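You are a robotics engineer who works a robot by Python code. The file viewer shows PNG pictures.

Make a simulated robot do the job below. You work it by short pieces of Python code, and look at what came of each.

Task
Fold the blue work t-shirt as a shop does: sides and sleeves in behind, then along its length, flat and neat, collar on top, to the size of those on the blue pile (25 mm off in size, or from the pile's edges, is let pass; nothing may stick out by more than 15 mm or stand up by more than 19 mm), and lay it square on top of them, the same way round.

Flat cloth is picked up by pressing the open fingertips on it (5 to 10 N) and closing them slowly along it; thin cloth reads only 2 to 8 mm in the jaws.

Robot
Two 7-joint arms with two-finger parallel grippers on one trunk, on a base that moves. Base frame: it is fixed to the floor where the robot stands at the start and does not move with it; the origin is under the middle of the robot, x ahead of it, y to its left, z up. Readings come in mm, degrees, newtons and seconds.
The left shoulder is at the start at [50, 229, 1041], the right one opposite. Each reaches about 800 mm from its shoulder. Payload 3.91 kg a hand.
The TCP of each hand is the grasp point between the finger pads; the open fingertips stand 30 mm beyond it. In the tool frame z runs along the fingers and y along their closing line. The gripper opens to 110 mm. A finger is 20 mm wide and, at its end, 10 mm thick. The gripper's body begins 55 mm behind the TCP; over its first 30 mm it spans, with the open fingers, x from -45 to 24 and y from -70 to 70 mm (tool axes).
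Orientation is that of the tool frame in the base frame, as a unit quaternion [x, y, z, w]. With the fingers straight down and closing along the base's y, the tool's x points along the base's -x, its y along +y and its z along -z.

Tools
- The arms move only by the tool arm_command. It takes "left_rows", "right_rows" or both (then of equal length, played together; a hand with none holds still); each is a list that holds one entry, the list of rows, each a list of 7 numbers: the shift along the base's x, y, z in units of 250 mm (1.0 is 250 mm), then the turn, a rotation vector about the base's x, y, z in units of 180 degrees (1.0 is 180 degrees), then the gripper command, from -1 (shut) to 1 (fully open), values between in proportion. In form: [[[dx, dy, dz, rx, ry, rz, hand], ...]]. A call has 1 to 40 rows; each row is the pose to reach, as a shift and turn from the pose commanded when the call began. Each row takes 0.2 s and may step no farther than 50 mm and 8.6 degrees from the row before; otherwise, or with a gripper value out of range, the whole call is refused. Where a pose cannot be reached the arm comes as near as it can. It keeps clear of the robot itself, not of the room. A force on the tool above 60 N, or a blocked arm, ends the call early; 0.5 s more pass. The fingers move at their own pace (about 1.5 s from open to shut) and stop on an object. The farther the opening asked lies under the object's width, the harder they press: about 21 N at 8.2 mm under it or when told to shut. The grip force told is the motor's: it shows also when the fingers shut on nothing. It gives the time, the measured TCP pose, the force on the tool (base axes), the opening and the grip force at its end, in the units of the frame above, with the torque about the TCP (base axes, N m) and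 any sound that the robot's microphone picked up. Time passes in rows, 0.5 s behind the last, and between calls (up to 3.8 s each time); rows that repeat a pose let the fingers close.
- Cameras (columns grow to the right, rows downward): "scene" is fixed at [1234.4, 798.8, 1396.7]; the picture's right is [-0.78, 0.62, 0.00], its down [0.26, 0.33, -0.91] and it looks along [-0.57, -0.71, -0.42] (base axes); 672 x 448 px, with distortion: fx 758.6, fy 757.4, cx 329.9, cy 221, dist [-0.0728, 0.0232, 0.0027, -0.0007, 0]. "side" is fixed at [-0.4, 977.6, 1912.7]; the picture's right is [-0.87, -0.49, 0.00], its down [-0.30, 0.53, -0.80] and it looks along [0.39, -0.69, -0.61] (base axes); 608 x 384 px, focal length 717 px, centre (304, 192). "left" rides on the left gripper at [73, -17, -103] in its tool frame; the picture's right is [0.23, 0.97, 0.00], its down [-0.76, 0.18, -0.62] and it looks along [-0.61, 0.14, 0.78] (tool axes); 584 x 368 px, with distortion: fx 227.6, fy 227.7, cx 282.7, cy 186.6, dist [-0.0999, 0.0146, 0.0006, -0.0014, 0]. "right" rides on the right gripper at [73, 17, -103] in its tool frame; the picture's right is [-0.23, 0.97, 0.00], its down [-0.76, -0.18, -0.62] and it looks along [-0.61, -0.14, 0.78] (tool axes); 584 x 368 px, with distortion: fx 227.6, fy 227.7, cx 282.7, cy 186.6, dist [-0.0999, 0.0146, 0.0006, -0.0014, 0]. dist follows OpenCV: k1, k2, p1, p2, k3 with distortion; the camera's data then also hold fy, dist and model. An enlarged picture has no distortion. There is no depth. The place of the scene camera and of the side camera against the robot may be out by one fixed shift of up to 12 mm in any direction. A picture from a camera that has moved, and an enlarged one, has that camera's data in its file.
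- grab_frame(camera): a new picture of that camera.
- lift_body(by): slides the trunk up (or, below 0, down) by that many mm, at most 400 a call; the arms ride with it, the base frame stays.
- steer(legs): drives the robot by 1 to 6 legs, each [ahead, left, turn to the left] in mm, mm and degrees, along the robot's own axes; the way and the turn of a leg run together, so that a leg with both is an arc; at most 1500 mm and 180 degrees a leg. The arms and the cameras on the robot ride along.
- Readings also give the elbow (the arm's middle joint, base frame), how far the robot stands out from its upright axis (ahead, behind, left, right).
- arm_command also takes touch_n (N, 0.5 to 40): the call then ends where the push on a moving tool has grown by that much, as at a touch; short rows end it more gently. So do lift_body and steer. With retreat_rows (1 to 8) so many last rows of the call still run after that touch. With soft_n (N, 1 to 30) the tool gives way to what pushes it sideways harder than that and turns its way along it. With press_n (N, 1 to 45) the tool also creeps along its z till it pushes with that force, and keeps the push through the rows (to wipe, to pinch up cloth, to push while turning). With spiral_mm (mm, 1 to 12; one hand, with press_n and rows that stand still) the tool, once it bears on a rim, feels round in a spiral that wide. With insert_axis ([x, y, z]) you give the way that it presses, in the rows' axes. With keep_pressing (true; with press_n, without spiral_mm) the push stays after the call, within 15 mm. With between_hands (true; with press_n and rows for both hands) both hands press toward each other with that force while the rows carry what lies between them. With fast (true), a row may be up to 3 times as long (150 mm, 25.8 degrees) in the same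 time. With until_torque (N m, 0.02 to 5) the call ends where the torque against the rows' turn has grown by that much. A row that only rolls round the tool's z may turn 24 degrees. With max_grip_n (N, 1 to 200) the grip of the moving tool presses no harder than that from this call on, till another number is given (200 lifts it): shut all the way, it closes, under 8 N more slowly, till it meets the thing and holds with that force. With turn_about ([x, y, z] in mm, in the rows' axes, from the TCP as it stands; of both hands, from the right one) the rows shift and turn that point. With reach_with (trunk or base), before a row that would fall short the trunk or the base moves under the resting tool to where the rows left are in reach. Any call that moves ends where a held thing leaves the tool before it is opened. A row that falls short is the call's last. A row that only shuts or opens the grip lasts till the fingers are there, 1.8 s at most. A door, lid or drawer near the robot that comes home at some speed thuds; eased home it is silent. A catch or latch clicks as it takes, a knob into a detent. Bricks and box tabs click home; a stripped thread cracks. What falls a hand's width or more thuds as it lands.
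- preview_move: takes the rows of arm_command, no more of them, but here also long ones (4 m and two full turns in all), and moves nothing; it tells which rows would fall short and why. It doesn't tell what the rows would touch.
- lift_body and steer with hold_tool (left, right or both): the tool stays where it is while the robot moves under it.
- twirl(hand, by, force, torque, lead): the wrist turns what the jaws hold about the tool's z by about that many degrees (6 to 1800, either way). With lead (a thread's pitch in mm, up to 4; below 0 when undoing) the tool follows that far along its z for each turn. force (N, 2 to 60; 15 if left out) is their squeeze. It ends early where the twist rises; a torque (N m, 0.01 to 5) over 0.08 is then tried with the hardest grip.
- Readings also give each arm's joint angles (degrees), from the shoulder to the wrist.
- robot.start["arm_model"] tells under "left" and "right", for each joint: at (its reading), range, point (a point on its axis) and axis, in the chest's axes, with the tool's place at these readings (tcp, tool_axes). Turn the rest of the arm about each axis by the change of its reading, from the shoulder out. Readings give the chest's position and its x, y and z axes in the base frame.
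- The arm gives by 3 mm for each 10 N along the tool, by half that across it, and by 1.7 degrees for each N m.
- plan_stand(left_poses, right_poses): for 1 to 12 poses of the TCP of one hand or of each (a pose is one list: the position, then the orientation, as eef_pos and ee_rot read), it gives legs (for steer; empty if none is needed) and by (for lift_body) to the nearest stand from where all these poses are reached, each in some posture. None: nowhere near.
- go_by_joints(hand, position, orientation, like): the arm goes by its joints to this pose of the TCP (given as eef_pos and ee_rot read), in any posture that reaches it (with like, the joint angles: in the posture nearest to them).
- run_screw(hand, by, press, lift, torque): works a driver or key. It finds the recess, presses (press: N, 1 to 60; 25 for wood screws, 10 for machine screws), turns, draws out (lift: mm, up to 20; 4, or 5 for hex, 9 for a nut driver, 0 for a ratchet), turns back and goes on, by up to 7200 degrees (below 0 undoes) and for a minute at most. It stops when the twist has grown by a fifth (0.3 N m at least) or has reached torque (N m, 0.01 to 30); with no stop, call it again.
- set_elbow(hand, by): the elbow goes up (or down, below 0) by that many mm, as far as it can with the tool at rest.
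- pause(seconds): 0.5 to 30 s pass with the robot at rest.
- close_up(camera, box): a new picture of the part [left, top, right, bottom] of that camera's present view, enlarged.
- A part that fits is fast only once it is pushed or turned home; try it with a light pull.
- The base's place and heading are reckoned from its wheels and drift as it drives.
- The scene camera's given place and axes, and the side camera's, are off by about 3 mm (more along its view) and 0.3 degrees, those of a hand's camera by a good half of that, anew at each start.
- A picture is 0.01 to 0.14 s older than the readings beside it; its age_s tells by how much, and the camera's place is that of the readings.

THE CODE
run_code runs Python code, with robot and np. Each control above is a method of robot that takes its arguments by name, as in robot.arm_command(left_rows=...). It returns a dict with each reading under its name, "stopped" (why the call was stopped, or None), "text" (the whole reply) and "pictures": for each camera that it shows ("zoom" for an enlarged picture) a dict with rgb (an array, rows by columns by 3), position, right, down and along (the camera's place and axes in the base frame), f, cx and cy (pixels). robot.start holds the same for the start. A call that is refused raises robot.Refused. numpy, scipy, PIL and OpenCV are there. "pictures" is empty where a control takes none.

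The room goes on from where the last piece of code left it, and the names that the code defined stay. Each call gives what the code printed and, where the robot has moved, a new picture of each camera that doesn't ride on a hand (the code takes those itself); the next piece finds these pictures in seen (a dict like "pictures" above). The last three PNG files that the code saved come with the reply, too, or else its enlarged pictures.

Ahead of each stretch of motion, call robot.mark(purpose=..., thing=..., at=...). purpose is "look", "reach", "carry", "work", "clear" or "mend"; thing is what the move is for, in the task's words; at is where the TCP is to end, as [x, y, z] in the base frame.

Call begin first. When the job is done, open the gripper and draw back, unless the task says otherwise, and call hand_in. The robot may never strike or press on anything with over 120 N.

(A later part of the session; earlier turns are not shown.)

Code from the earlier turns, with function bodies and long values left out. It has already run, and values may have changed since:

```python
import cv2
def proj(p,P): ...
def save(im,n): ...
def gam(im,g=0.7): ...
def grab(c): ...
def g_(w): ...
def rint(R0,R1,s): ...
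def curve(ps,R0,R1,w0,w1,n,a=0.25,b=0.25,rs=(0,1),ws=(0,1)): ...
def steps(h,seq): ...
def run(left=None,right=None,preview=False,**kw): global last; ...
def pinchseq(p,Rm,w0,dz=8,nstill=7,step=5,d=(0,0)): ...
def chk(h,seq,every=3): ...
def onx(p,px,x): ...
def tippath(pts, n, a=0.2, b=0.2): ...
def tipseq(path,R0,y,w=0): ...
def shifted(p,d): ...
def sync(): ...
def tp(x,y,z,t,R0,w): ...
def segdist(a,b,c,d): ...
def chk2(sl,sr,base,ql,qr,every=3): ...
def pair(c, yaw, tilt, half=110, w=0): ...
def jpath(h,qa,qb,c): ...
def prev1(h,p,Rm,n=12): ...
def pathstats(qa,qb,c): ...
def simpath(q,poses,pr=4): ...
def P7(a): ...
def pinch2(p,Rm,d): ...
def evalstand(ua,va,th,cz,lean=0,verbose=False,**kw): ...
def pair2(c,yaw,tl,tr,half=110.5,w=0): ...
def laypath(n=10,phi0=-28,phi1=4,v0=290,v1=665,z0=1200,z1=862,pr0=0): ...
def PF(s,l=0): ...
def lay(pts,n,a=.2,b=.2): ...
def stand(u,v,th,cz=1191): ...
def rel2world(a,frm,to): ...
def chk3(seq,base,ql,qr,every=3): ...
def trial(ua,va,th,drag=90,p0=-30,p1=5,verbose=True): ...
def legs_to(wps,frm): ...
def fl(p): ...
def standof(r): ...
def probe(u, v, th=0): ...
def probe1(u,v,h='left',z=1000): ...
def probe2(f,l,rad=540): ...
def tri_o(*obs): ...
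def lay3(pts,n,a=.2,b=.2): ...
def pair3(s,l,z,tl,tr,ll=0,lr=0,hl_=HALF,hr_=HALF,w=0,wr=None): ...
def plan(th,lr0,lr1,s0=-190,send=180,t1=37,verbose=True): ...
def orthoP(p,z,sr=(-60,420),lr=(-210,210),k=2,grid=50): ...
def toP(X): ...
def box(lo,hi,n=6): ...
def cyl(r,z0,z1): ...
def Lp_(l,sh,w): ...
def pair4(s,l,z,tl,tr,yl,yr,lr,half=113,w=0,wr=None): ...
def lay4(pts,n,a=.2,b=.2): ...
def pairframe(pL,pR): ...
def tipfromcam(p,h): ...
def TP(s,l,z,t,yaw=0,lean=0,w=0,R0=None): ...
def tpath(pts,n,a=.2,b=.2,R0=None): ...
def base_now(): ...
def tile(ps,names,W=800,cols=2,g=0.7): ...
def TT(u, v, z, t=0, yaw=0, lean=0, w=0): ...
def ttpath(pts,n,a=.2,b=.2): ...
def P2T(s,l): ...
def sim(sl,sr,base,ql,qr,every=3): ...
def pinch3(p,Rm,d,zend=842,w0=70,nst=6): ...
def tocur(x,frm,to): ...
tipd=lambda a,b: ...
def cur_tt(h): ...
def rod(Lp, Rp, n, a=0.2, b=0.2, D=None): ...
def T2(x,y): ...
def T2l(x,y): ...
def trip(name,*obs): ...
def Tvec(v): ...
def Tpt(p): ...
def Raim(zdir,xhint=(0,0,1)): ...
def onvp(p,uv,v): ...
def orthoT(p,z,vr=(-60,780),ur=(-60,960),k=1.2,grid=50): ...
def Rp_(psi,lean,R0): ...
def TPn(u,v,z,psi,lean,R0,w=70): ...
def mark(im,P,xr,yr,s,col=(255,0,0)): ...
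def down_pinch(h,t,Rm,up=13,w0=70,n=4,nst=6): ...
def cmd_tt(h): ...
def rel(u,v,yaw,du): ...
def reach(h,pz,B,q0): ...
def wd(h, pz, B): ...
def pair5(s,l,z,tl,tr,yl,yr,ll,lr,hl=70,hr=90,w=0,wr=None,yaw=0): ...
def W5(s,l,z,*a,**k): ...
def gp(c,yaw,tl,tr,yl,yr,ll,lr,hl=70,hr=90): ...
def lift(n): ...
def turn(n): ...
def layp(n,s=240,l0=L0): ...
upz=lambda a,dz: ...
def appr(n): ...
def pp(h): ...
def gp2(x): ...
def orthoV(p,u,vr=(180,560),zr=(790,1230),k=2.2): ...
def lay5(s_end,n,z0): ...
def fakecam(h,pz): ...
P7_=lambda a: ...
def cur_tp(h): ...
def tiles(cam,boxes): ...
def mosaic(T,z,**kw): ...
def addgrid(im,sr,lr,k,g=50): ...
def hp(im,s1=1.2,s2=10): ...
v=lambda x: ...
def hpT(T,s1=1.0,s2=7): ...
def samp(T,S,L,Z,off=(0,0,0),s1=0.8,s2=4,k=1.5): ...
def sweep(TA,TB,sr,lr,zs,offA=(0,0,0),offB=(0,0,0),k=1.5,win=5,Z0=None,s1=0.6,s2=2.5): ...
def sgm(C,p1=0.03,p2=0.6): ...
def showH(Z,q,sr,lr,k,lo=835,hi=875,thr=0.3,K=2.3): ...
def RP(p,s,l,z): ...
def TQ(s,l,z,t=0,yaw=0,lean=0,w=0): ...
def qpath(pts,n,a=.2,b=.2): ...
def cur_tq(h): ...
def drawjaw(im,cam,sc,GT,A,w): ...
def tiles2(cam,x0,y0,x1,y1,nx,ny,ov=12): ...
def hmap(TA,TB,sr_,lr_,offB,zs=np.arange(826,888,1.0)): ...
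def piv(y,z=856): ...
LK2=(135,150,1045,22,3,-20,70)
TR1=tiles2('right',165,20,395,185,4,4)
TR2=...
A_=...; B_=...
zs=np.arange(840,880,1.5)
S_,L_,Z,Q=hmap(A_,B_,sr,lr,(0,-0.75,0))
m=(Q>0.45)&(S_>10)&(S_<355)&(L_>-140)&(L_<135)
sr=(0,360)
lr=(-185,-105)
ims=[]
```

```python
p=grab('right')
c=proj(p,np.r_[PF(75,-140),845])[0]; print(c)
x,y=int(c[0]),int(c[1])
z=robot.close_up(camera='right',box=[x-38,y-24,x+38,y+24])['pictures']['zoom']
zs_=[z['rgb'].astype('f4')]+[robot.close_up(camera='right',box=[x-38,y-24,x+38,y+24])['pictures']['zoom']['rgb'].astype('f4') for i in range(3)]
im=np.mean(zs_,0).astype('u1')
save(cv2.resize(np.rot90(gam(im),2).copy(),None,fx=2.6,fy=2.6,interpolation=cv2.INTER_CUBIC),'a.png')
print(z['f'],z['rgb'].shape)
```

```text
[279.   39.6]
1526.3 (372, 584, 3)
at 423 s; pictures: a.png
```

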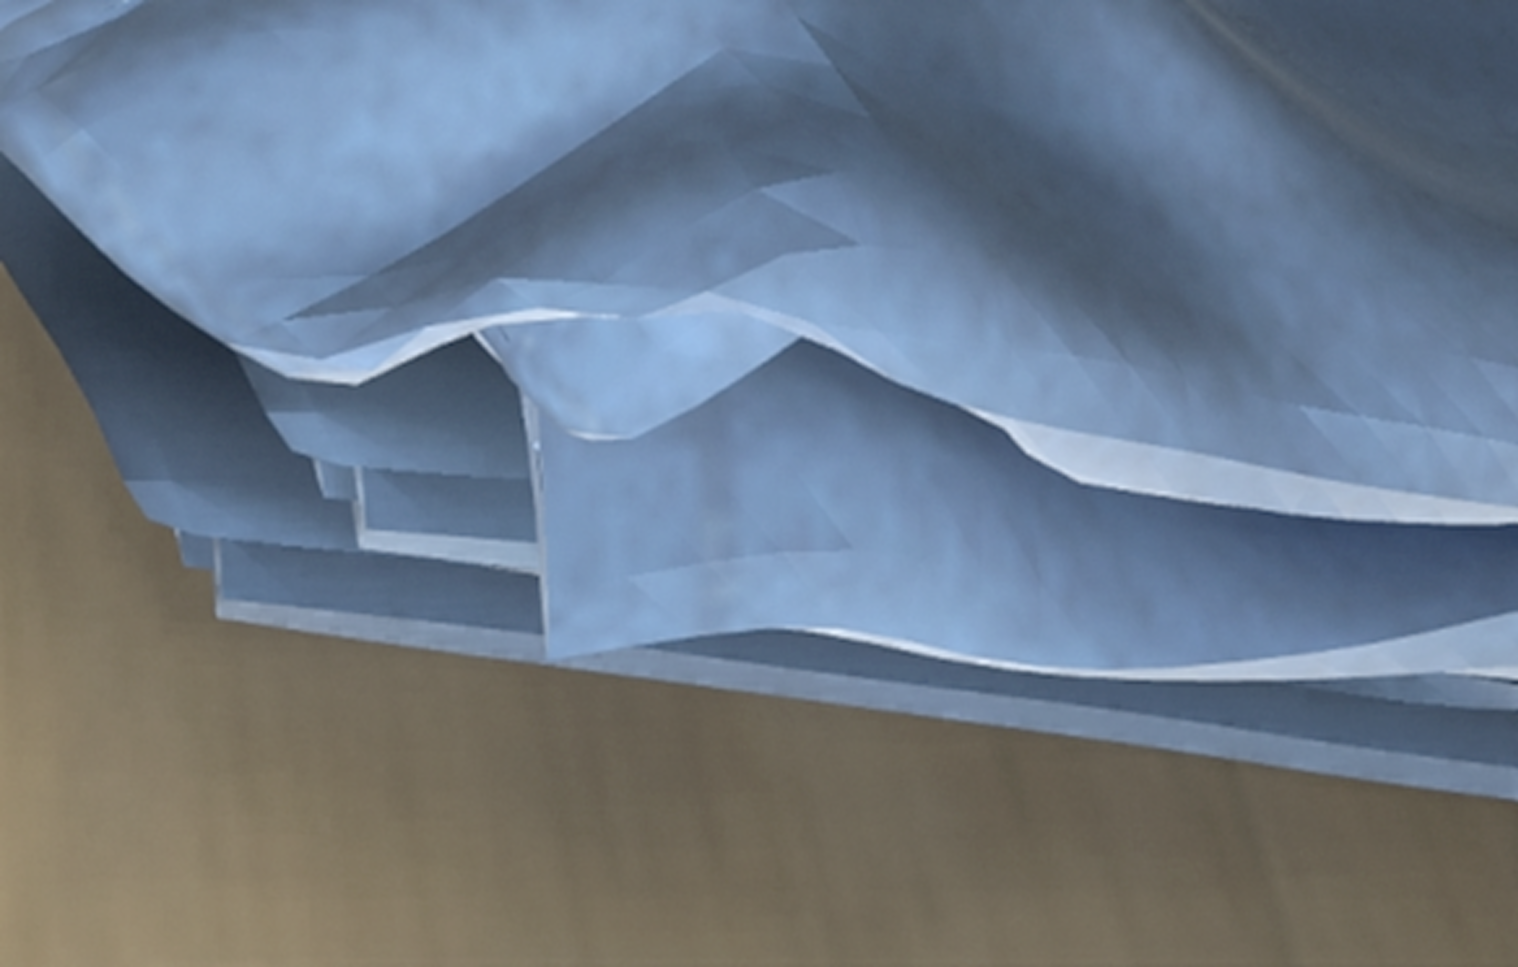

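```python
def sweepview(TA,TB,s_r,l_r,zs,offB,k=2,win=2.5,z0=835):
    # match along the rays of view A (grid = A's ortho at z0)
    ca=toP(TA[0]['position'])
    S0,L0=np.meshgrid(np.arange(s_r[0],s_r[1],1/k),np.arange(l_r[1],l_r[0],-1/k),indexing='xy')
    a,ma=samp(TA,S0,L0,np.full(S0.shape,float(z0)),(0,0,0),0.5,2.2,k); a=np.clip(a,-.02,.02)
    C=[]; gb=lambda x:cv2.GaussianBlur(x,(0,0),win*k)
    for z in zs:
        f=(ca[2]-z)/(ca[2]-z0); S=ca[0]+(S0-ca[0])*f; L=ca[1]+(L0-ca[1])*f
        b,mb=samp(TB,S,L,np.full(S.shape,float(z)),offB,0.5,2.2,k); b=np.clip(b,-.02,.02)
        C.append(gb(a*b)/np.sqrt(gb(a*a)*gb(b*b)+1e-12))
    return S0,L0,np.array(C),ca
zs=np.arange(815,885,1.0)
S0,L0,C,ca=sweepview(A_,B_,(40,200),(-156,-70),zs,(0,-0.75,0))
I=sgm(C,0.15,2.5); Zv=zs[I]; Qv=np.take_along_axis(C,I[None],0)[0]
f=(ca[2]-Zv)/(ca[2]-835); Lt=ca[1]+(L0-ca[1])*f; St=ca[0]+(S0-ca[0])*f
for s in (64,72,80,90,100,115,130,150):
    j=int((s-40)*2)
    print(s,' '.join('(%d,%d%s)'%(Lt[i,j],Zv[i,j]-800,'' if Qv[i,j]>.5 else '?') for i in range(len(L0)-1,0,-8)))
```

```text
64 (-143,15) (-148,30) (-149,39) (-148,43) (-144,43) (-142,45) (-141,50) (-140,54) (-137,56) (-143,69) (-141,71) (-137,71) (-128,63) (-123,62) (-120,63) (-118,65) (-117,68) (-114,69) (-112,71) (-108,70) (-104,70) (-101,71)
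72 (-143,15) (-141,18) (-146,33) (-149,45) (-147,47) (-143,48) (-141,50) (-141,56) (-138,57) (-145,72?) (-141,72) (-139,74) (-136,74) (-130,71) (-126,71) (-122,70) (-118,70) (-116,71) (-113,72) (-109,72) (-107,73) (-102,72)
80 (-143,15) (-142,20) (-151,42) (-151,47) (-147,48) (-144,49) (-152,67) (-149,68) (-146,69) (-145,72) (-143,74) (-140,75) (-136,75) (-133,75) (-129,75) (-126,75) (-122,75) (-118,74) (-115,74) (-111,74) (-108,74) (-103,73)
90 (-143,15) (-142,20) (-151,42) (-151,47) (-148,49) (-145,50) (-152,66) (-149,67) (-146,69) (-145,72) (-142,73) (-140,75) (-137,76) (-134,77) (-129,75) (-126,75) (-122,74) (-119,75) (-115,74) (-111,74) (-108,74) (-102,72)
100 (-143,15) (-142,20) (-153,45) (-151,47) (-147,48) (-151,59) (-147,59) (-145,61) (-146,68?) (-144,71) (-141,72) (-139,73) (-135,73) (-130,71) (-126,71) (-124,72) (-120,72) (-117,73) (-114,73) (-111,74) (-108,74) (-102,72)
115 (-143,15) (-139,15) (-153,45) (-151,47) (-147,47) (-151,59) (-147,59) (-147,65) (-144,66) (-142,68) (-138,68) (-135,68) (-131,68) (-128,68) (-125,69) (-122,70) (-118,70) (-116,72) (-114,73) (-110,73) (-108,74) (-105,75)
130 (-143,15) (-139,15) (-153,45) (-150,46) (-147,47) (-151,60) (-150,63) (-147,64) (-144,65) (-140,65) (-137,66) (-133,66) (-131,67) (-127,67) (-123,67) (-121,69) (-118,70) (-116,71) (-112,71) (-109,71) (-104,70) (-100,69)
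150 (-143,15) (-139,15) (-149,38) (-150,46) (-147,47) (-148,55) (-148,60) (-145,62) (-144,65) (-140,65) (-137,66) (-134,67) (-131,67) (-127,67) (-123,67) (-120,67) (-115,65) (-109,62) (-104,61) (-99,59) (-95,59) (-91,59)
at 423 s; pictures: none, as the robot has not moved
```

```python
TL1=tiles2('left',215,2,440,170,4,4)
pts=np.array([np.r_[PF(s,l),z] for s,l,z in((50,155,820),(50,-150,840),(365,140,820),(365,-140,860),(0,0,840))])
for q in [LK2,(-40,170,1040,30,3,-25,110),(-40,150,1030,30,15,-22,110),(-60,120,1040,34,15,-15,110),(-60,140,1040,34,20,-15,110),(-60,160,1050,34,10,-25,110),(-60,160,1050,34,20,-20,110)]:
    P=TP(*q); c=fakecam('left',P)
    tips=np.array([P[0]+30*P[1][:,2]+sg*(q[6]/2)*P[1][:,1] for sg in(1,-1)])
    print(np.round(q).tolist(),np.round(toP(c['position'])),np.round(proj(c,pts)).astype(int).tolist(),'tips',np.round(proj(c,tips)).astype(int).tolist())
```

```text
[135, 150, 1045, 22, 3, -20, 70] [  96.  125. 1190.] [[375, 159], [461, -75], [204, 97], [226, -97], [456, 60]] tips [[332, 161], [230, 140]]
[-40, 170, 1040, 30, 3, -25, 110] [-100.  157. 1180.] [[290, 131], [339, -72], [166, 92], [176, -56], [345, 32]] tips [[358, 167], [199, 134]]
[-40, 150, 1030, 30, 15, -22, 110] [ -94.  117. 1169.] [[290, 124], [391, -94], [171, 51], [204, -124], [368, 33]] tips [[358, 167], [199, 134]]
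[-60, 120, 1040, 34, 15, -15, 110] [-117.   67. 1172.] [[289, 120], [396, -108], [181, 43], [206, -143], [363, 34]] tips [[358, 167], [199, 134]]
[-60, 140, 1040, 34, 20, -15, 110] [-112.   83. 1172.] [[296, 103], [436, -143], [189, 15], [226, -211], [383, 19]] tips [[358, 167], [199, 134]]
[-60, 160, 1050, 34, 10, -25, 110] [-128.  138. 1185.] [[293, 129], [363, -67], [183, 78], [206, -65], [355, 39]] tips [[358, 167], [199, 134]]
[-60, 160, 1050, 34, 20, -20, 110] [-118.  114. 1184.] [[302, 106], [424, -111], [195, 27], [239, -153], [384, 23]] tips [[358, 167], [199, 134]]
at 423 s; pictures: 1365_zoom.png, 1366_zoom.png, 1367_zoom.png
```

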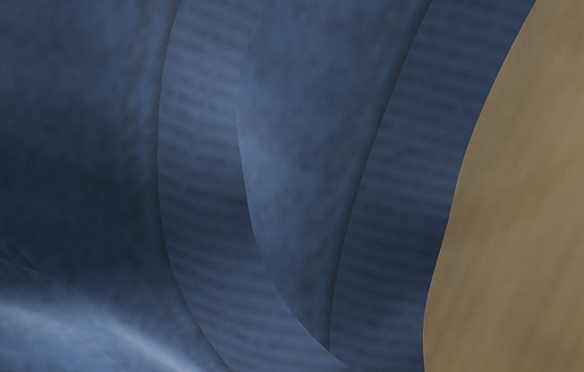

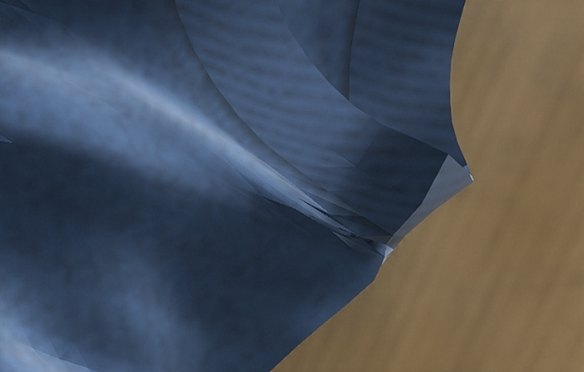

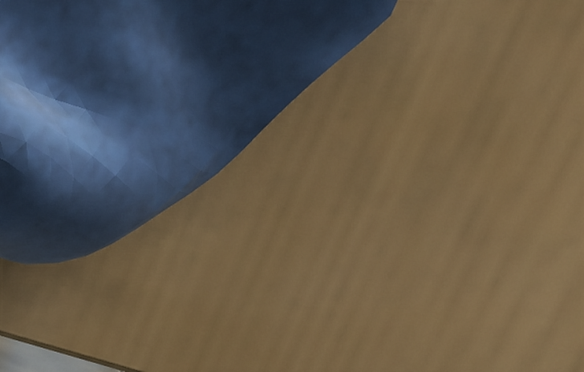

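```python
for q in [(-30,200,1040,28,0,-40,110),(-20,200,1030,28,-8,-40,110),(-20,200,1030,30,-15,-38,110),(-20,210,1000,30,-10,-40,110)]:
    P=TP(*q); c=fakecam('left',P)
    tips=np.array([P[0]+30*P[1][:,2]+sg*(q[6]/2)*P[1][:,1] for sg in(1,-1)])
    print(np.round(q).tolist(),np.round(toP(c['position'])),np.round(proj(c,pts)).astype(int).tolist(),'tips',np.round(proj(c,tips)).astype(int).tolist())
    run(left=tpath([LK2,q],8),preview=True)
```

```text
[-30, 200, 1040, 28, 0, -40, 110] [ -85.  230. 1179.] [[286, 152], [311, -13], [156, 133], [172, 8], [327, 60]] tips [[358, 167], [199, 134]]
left max step (np.float64(27.1), np.float64(3.4)); every row is in reach
[-20, 200, 1030, 28, -8, -40, 110] [ -70.  237. 1169.] [[285, 157], [289, -9], [149, 155], [151, 29], [315, 59]] tips [[358, 167], [199, 134]]
left max step (np.float64(25.6), np.float64(4.2)); left hand would fall short: row 8 (row 8: joint 3, 6 at its end (1 is at the shoulder); short by 5.0 mm and 1.0 degrees; the last pose is in reach with the trunk moved by 50.0 mm; with reach_with the robot looks for a place from which the rows are in reach)
[-20, 200, 1030, 30, -15, -38, 110] [ -72.  239. 1168.] [[288, 158], [273, -5], [155, 172], [144, 49], [306, 58]] tips [[358, 167], [199, 134]]
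left max step (np.float64(25.5), np.float64(4.9)); left hand would fall short: row 6, 7, 8 (row 6: joint 6 at its end (1 is at the shoulder); short by 8.0 mm and 2.0 degrees; the last pose is in reach with the trunk moved by 50.0 mm; with reach_with the robot looks for a place from which the rows are in reach)
[-20, 210, 1000, 30, -10, -40, 110] [ -74.  249. 1137.] [[282, 148], [281, -23], [144, 155], [143, 28], [310, 43]] tips [[358, 167], [199, 134]]
left max step (np.float64(27.2), np.float64(4.6)); left hand would fall short: row 7, 8 (row 7: joint 6 at its end (1 is at the shoulder); short by 20.0 mm and 4.0 degrees; no clear posture reaches the last pose from here; it does with the base 71.0 mm ahead and 71.0 to the left; it does with the tool turned by [24.0, -10.0, 15.0] degrees about the base axes; with reach_with the robot looks for a place from which the rows are in reach)
at 423 s; pictures: scene, side
```

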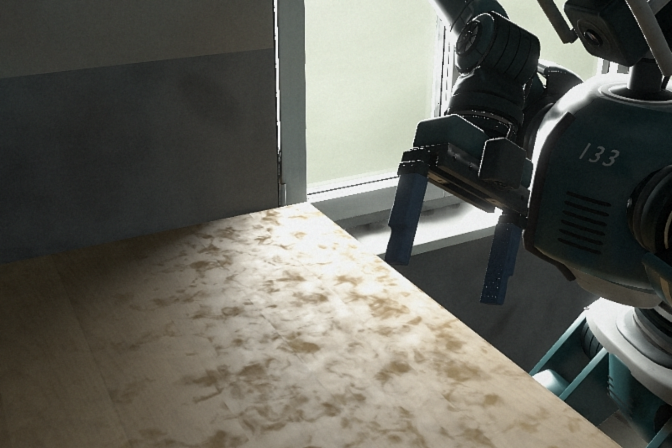

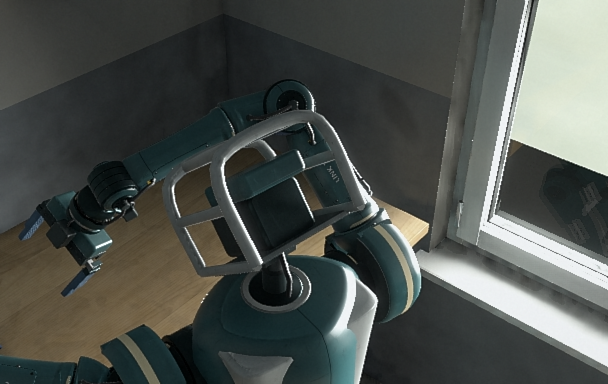

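```python
LB=(-25,200,1045,26,3,-44,110)
seq=tpath([LK2,LB],8)
t=run(left=seq,preview=True)
if 'every row is in reach' in t:
    robot.mark(purpose='clear',thing='blue work t-shirt on the pile',at=[float(x) for x in TP(*LB)[0]])
    r=run(left=seq)
    TL2=tiles2('left',150,2,370,190,4,4)
    p=grab('left'); save(cv2.resize(gam(p['rgb']),None,fx=2.5,fy=2.5,interpolation=cv2.INTER_CUBIC),'a.png')
    sr=(-20,380); lr=(80,200); ims=[]
    for T in (TL1,TL2):
        a=addgrid(gam(mosaic(T,835,sr=sr,lr=lr,k=4)),sr,lr,4,g=20)
        ims.append(np.rot90(a,-1).copy())
    save(np.vstack(ims),'b.png')
    print(toP(TL1[0]['position']),toP(TL2[0]['position']))
```

```text
left max step (np.float64(26.4), np.float64(3.7)); every row is in reach
left max step (np.float64(26.4), np.float64(3.7)); 
time 424.9 | stopped None | left_eef_pos [951.7, 841.9, 1063.4] | right_eef_pos [800.3, 406.1, 1107.6] | left_contact_force [-0.7, 0.6, -0.3] | right_contact_force [-0.4, -0.3, -1.2] | left_grip_width 107.9 | right_grip_width 110.0 | left_finger_force 0.0 | right_finger_force 0.2 | left_joint angles [130.1, 83.6, -101.8, 30.4, -60.0, 115.2, -122.8] | right_joint angles [142.8, -7.2, -105.0, 89.8, -62.9, 43.1, 168.4] | robot x, y, heading [378.0, 363.5, -24.3] | chest position [378.6, 359.9, 1073.0] | 
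elbows uv [1172.7   71.5 1104.9] [ 452.5   49.3 1313. ]
  + left joints allow a turn about the tool's z of [50.0, -290.0]
  + stops so far 3
[  96.6  125.9 1189.4] [ -74.8  237.4 1183. ]
at 425 s; pictures: scene, side, a.png, b.png
```

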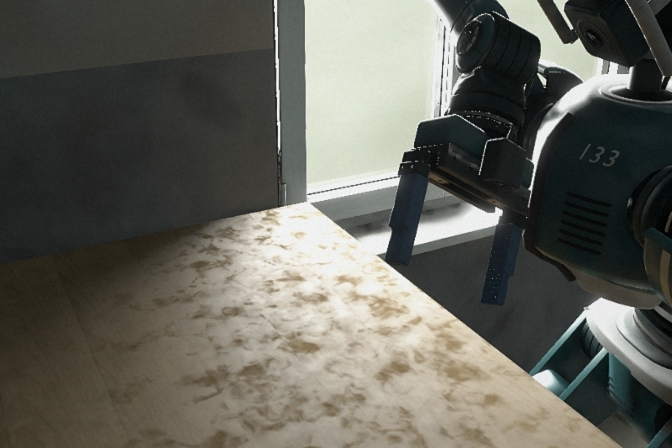

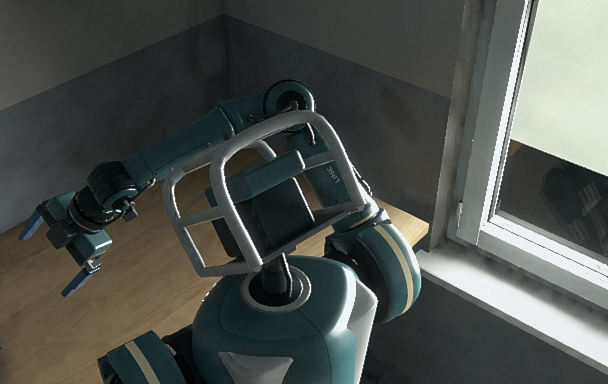

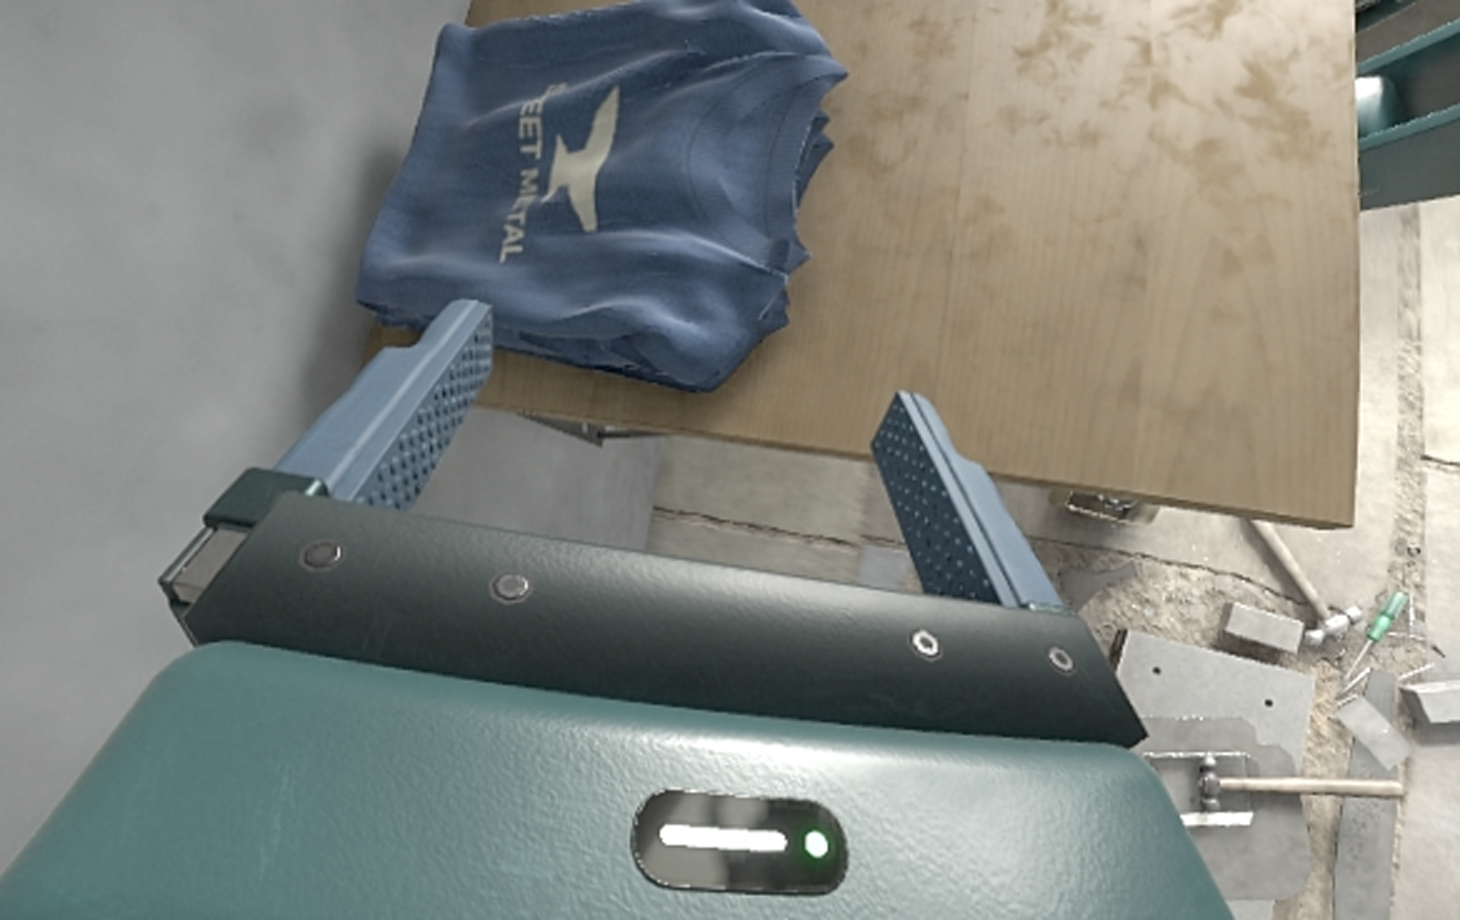

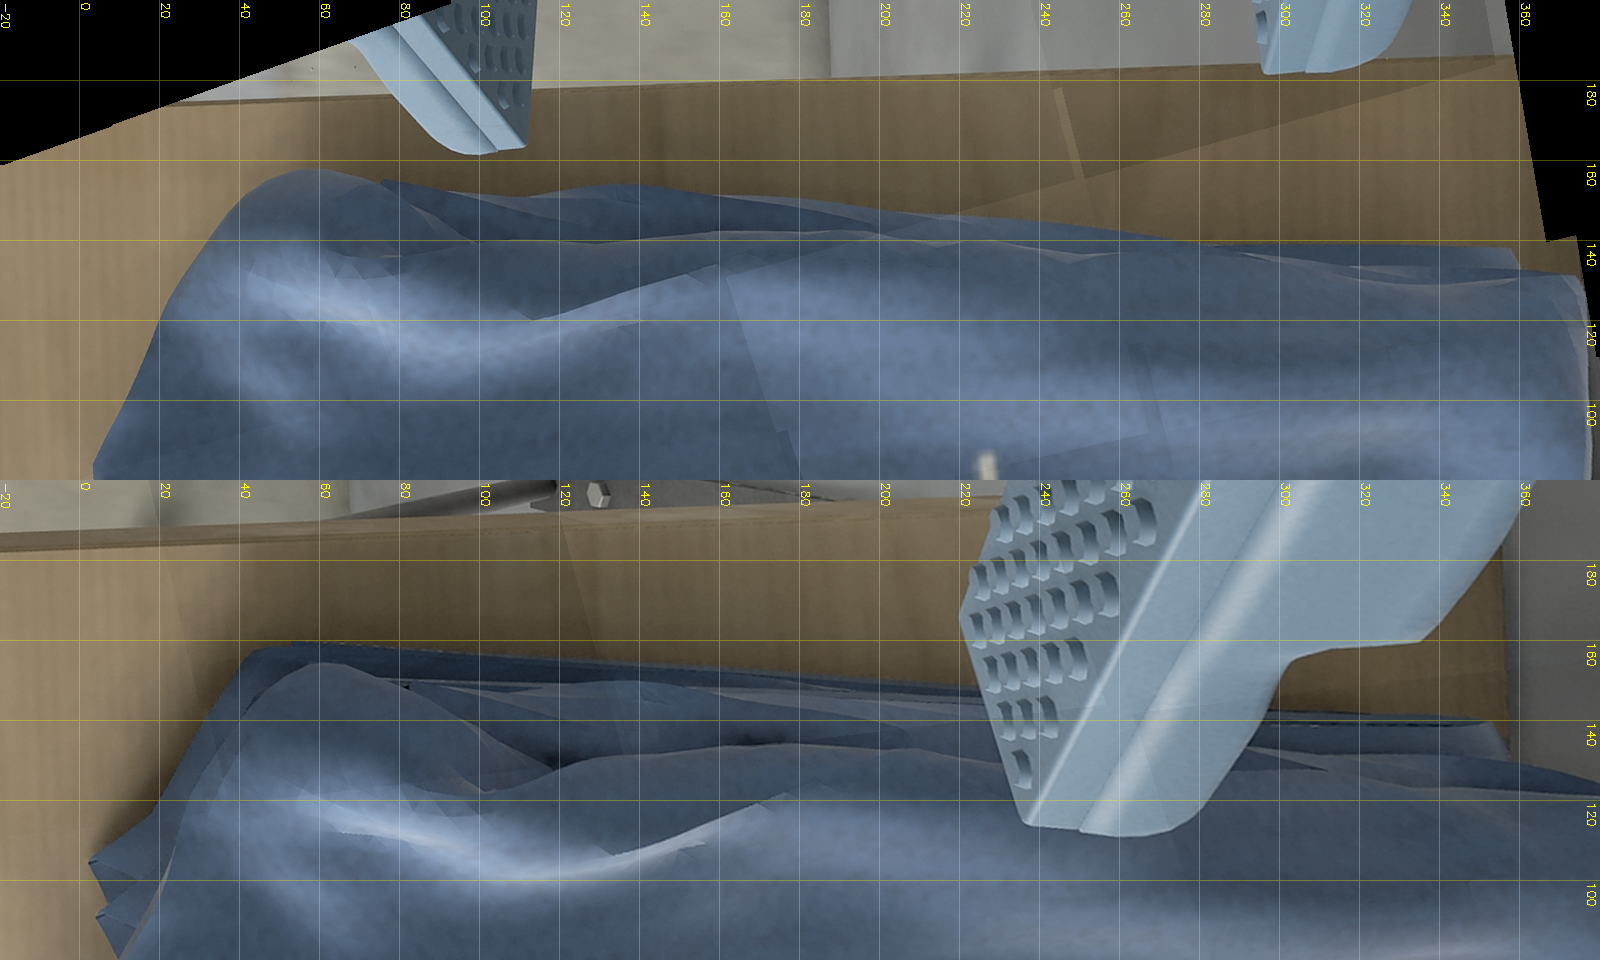

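```python
def sheet(names,nc,w=500,h=333,g=True):
    ims=[]
    for n in names:
        im=cv2.resize(globals()[n]['rgb'],(w,h)); im=np.ascontiguousarray(gam(im) if g else im); cv2.putText(im,n,(8,26),0,0.9,(255,0,0),2); ims.append(im)
    while len(ims)%nc: ims.append(np.zeros_like(ims[0]))
    return np.vstack([np.hstack(ims[i:i+nc]) for i in range(0,len(ims),nc)])
save(sheet(['sc','sc6','sc7','sc10','sc13','sc28','sc29','sc30','sc31','sc32','sc36','sc37'],3),'a.png')
save(sheet(['sc38','sc40','sc41','sc44','z44','z45','z46','z47','sc48','sc49','sc50','sc51'],3),'b.png')
save(sheet(['pl48','pr48','pl49','pr49','pl50','pr50','z50','pl51','pr51','plH','prH','zrH'],3),'c.png')
```

```text
at 425 s; pictures: a.png, b.png, c.png
```

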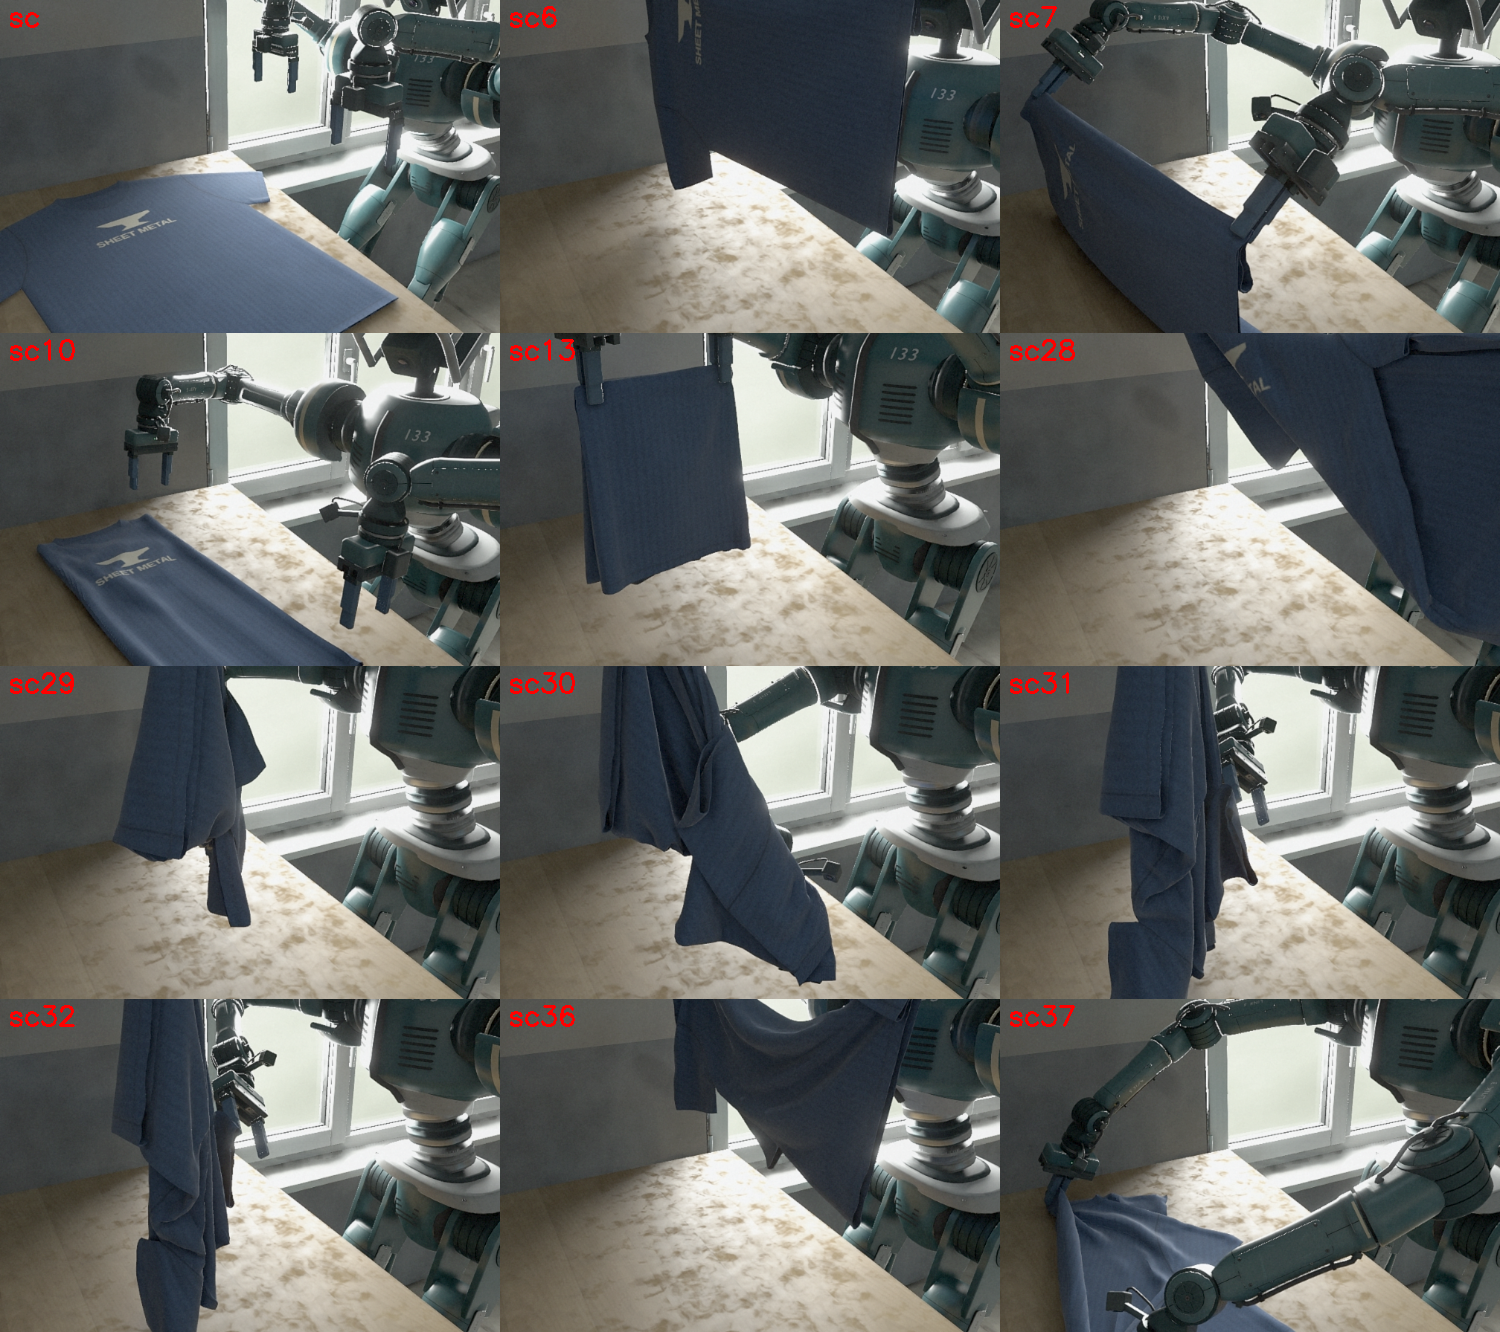

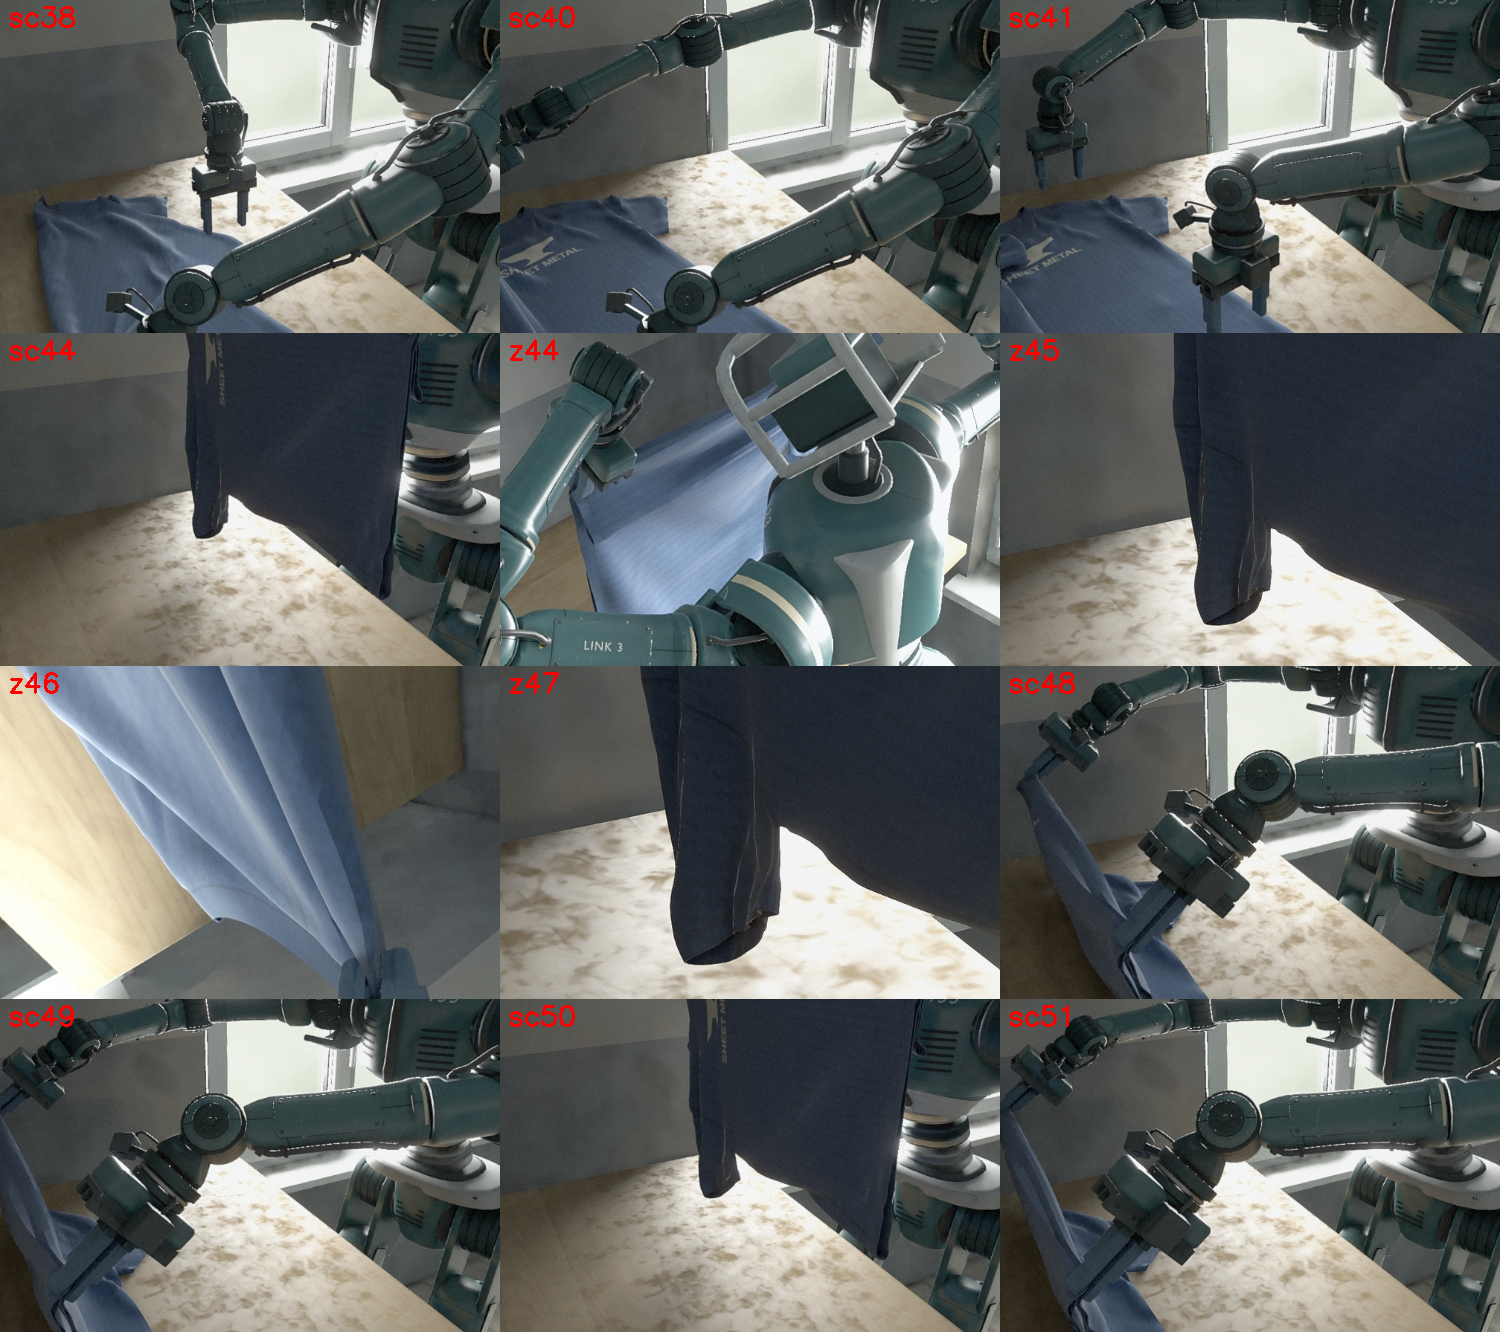

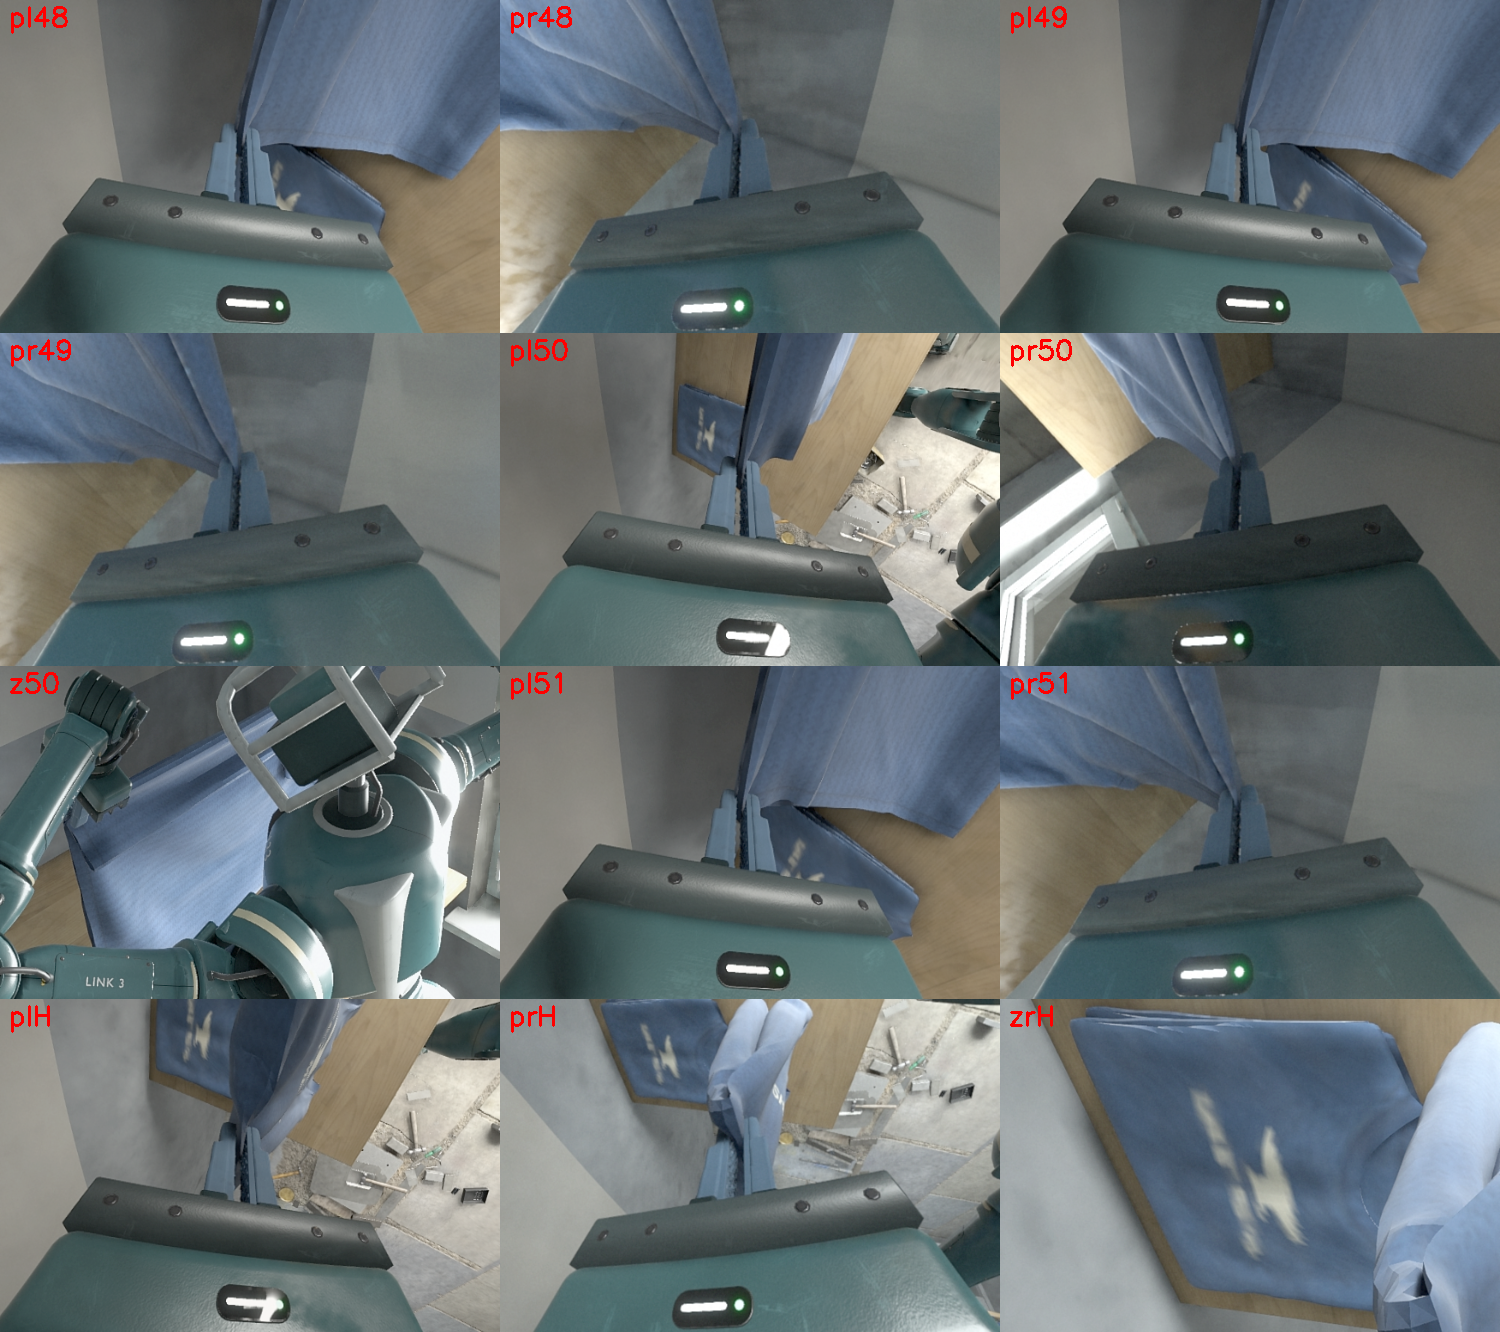

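```python
c=cur_tq('left'); print(np.round(c,1))
end=(100,58,868,0,90,0,76)
mid=(70,95,950,8,62,-12,80)
seq=qpath([c,mid,end],16)
t=run(left=seq,preview=True)
cam=fakecam('left',TQ(*end)); print(toP(cam['position']), proj(cam,np.array([np.r_[PF(100,153),840],np.r_[PF(58,156),845],np.r_[PF(100,-150),845]])))
```

```text
[ -25.   200.  1045.    28.5    3.7  -42.6  110. ]
left max step (np.float64(22.8), np.float64(10.1)); every row is in reach
[ 173.   75. 1001.] [[156.  106.7]
 [154.4 157.5]
 [493.2 186. ]]
at 425 s; pictures: scene, side
```

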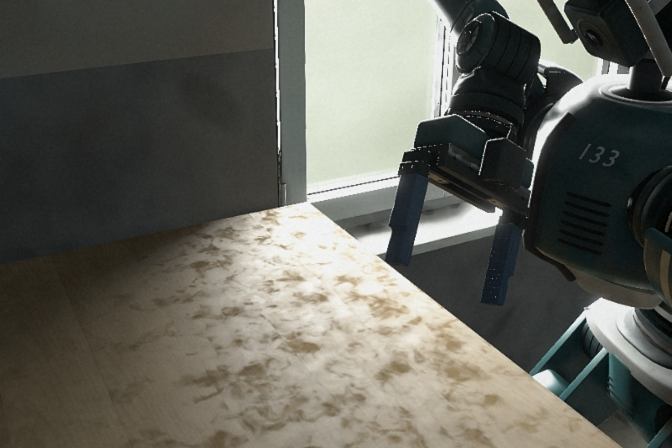

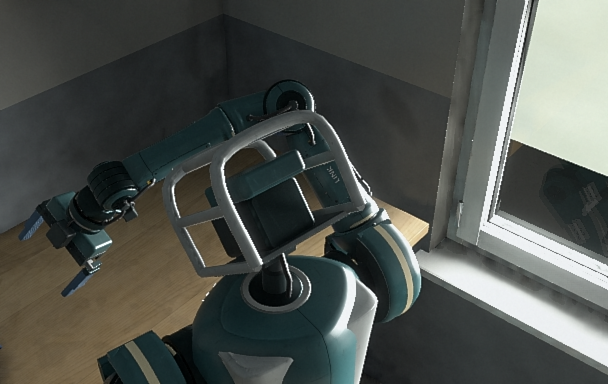

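```python
end=(100,58,860,0,90,0,76)
mid=(72,92,950,8,60,-12,80)
seq=qpath([c,mid,end],19)
print(steps('left',seq))
if steps('left',seq)[1]<8.5:
    robot.mark(purpose='mend',thing='blue work t-shirt, too wide at the shoulders',at=[float(x) for x in TQ(*end)[0]])
    r=run(left=seq)
    pA=grab('left'); save(cv2.resize(gam(pA['rgb']),None,fx=2.5,fy=2.5,interpolation=cv2.INTER_CUBIC),'a.png')
    RE0=tiles2('right',235,22,335,75,2,1)
    LE0=tiles2('left',120,40,230,200,1,2)
```

```text
(np.float64(20.1), np.float64(8.3))
left max step (np.float64(20.1), np.float64(8.3)); 
time 429.2 | stopped None | left_eef_pos [1047.6, 653.8, 889.1] | right_eef_pos [800.3, 406.1, 1107.6] | left_contact_force [0.0, 0.8, -0.2] | right_contact_force [-0.3, -0.3, -1.1] | left_grip_width 75.8 | right_grip_width 110.0 | left_finger_force 0.1 | right_finger_force 0.0 | left_joint angles [109.1, 64.6, -119.6, 63.3, -77.0, 82.9, 7.5] | right_joint angles [142.8, -7.2, -105.0, 89.8, -62.9, 43.2, 168.3] | robot x, y, heading [378.0, 363.5, -24.3] | chest position [378.6, 360.0, 1072.7] | 
elbows uv [1117.6  160.7 1112. ] [ 452.5   49.3 1313. ]
  + left joints allow a turn about the tool's z of [180.0, -160.0]
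  + stops so far 3
at 429 s; pictures: scene, side, a.png
```

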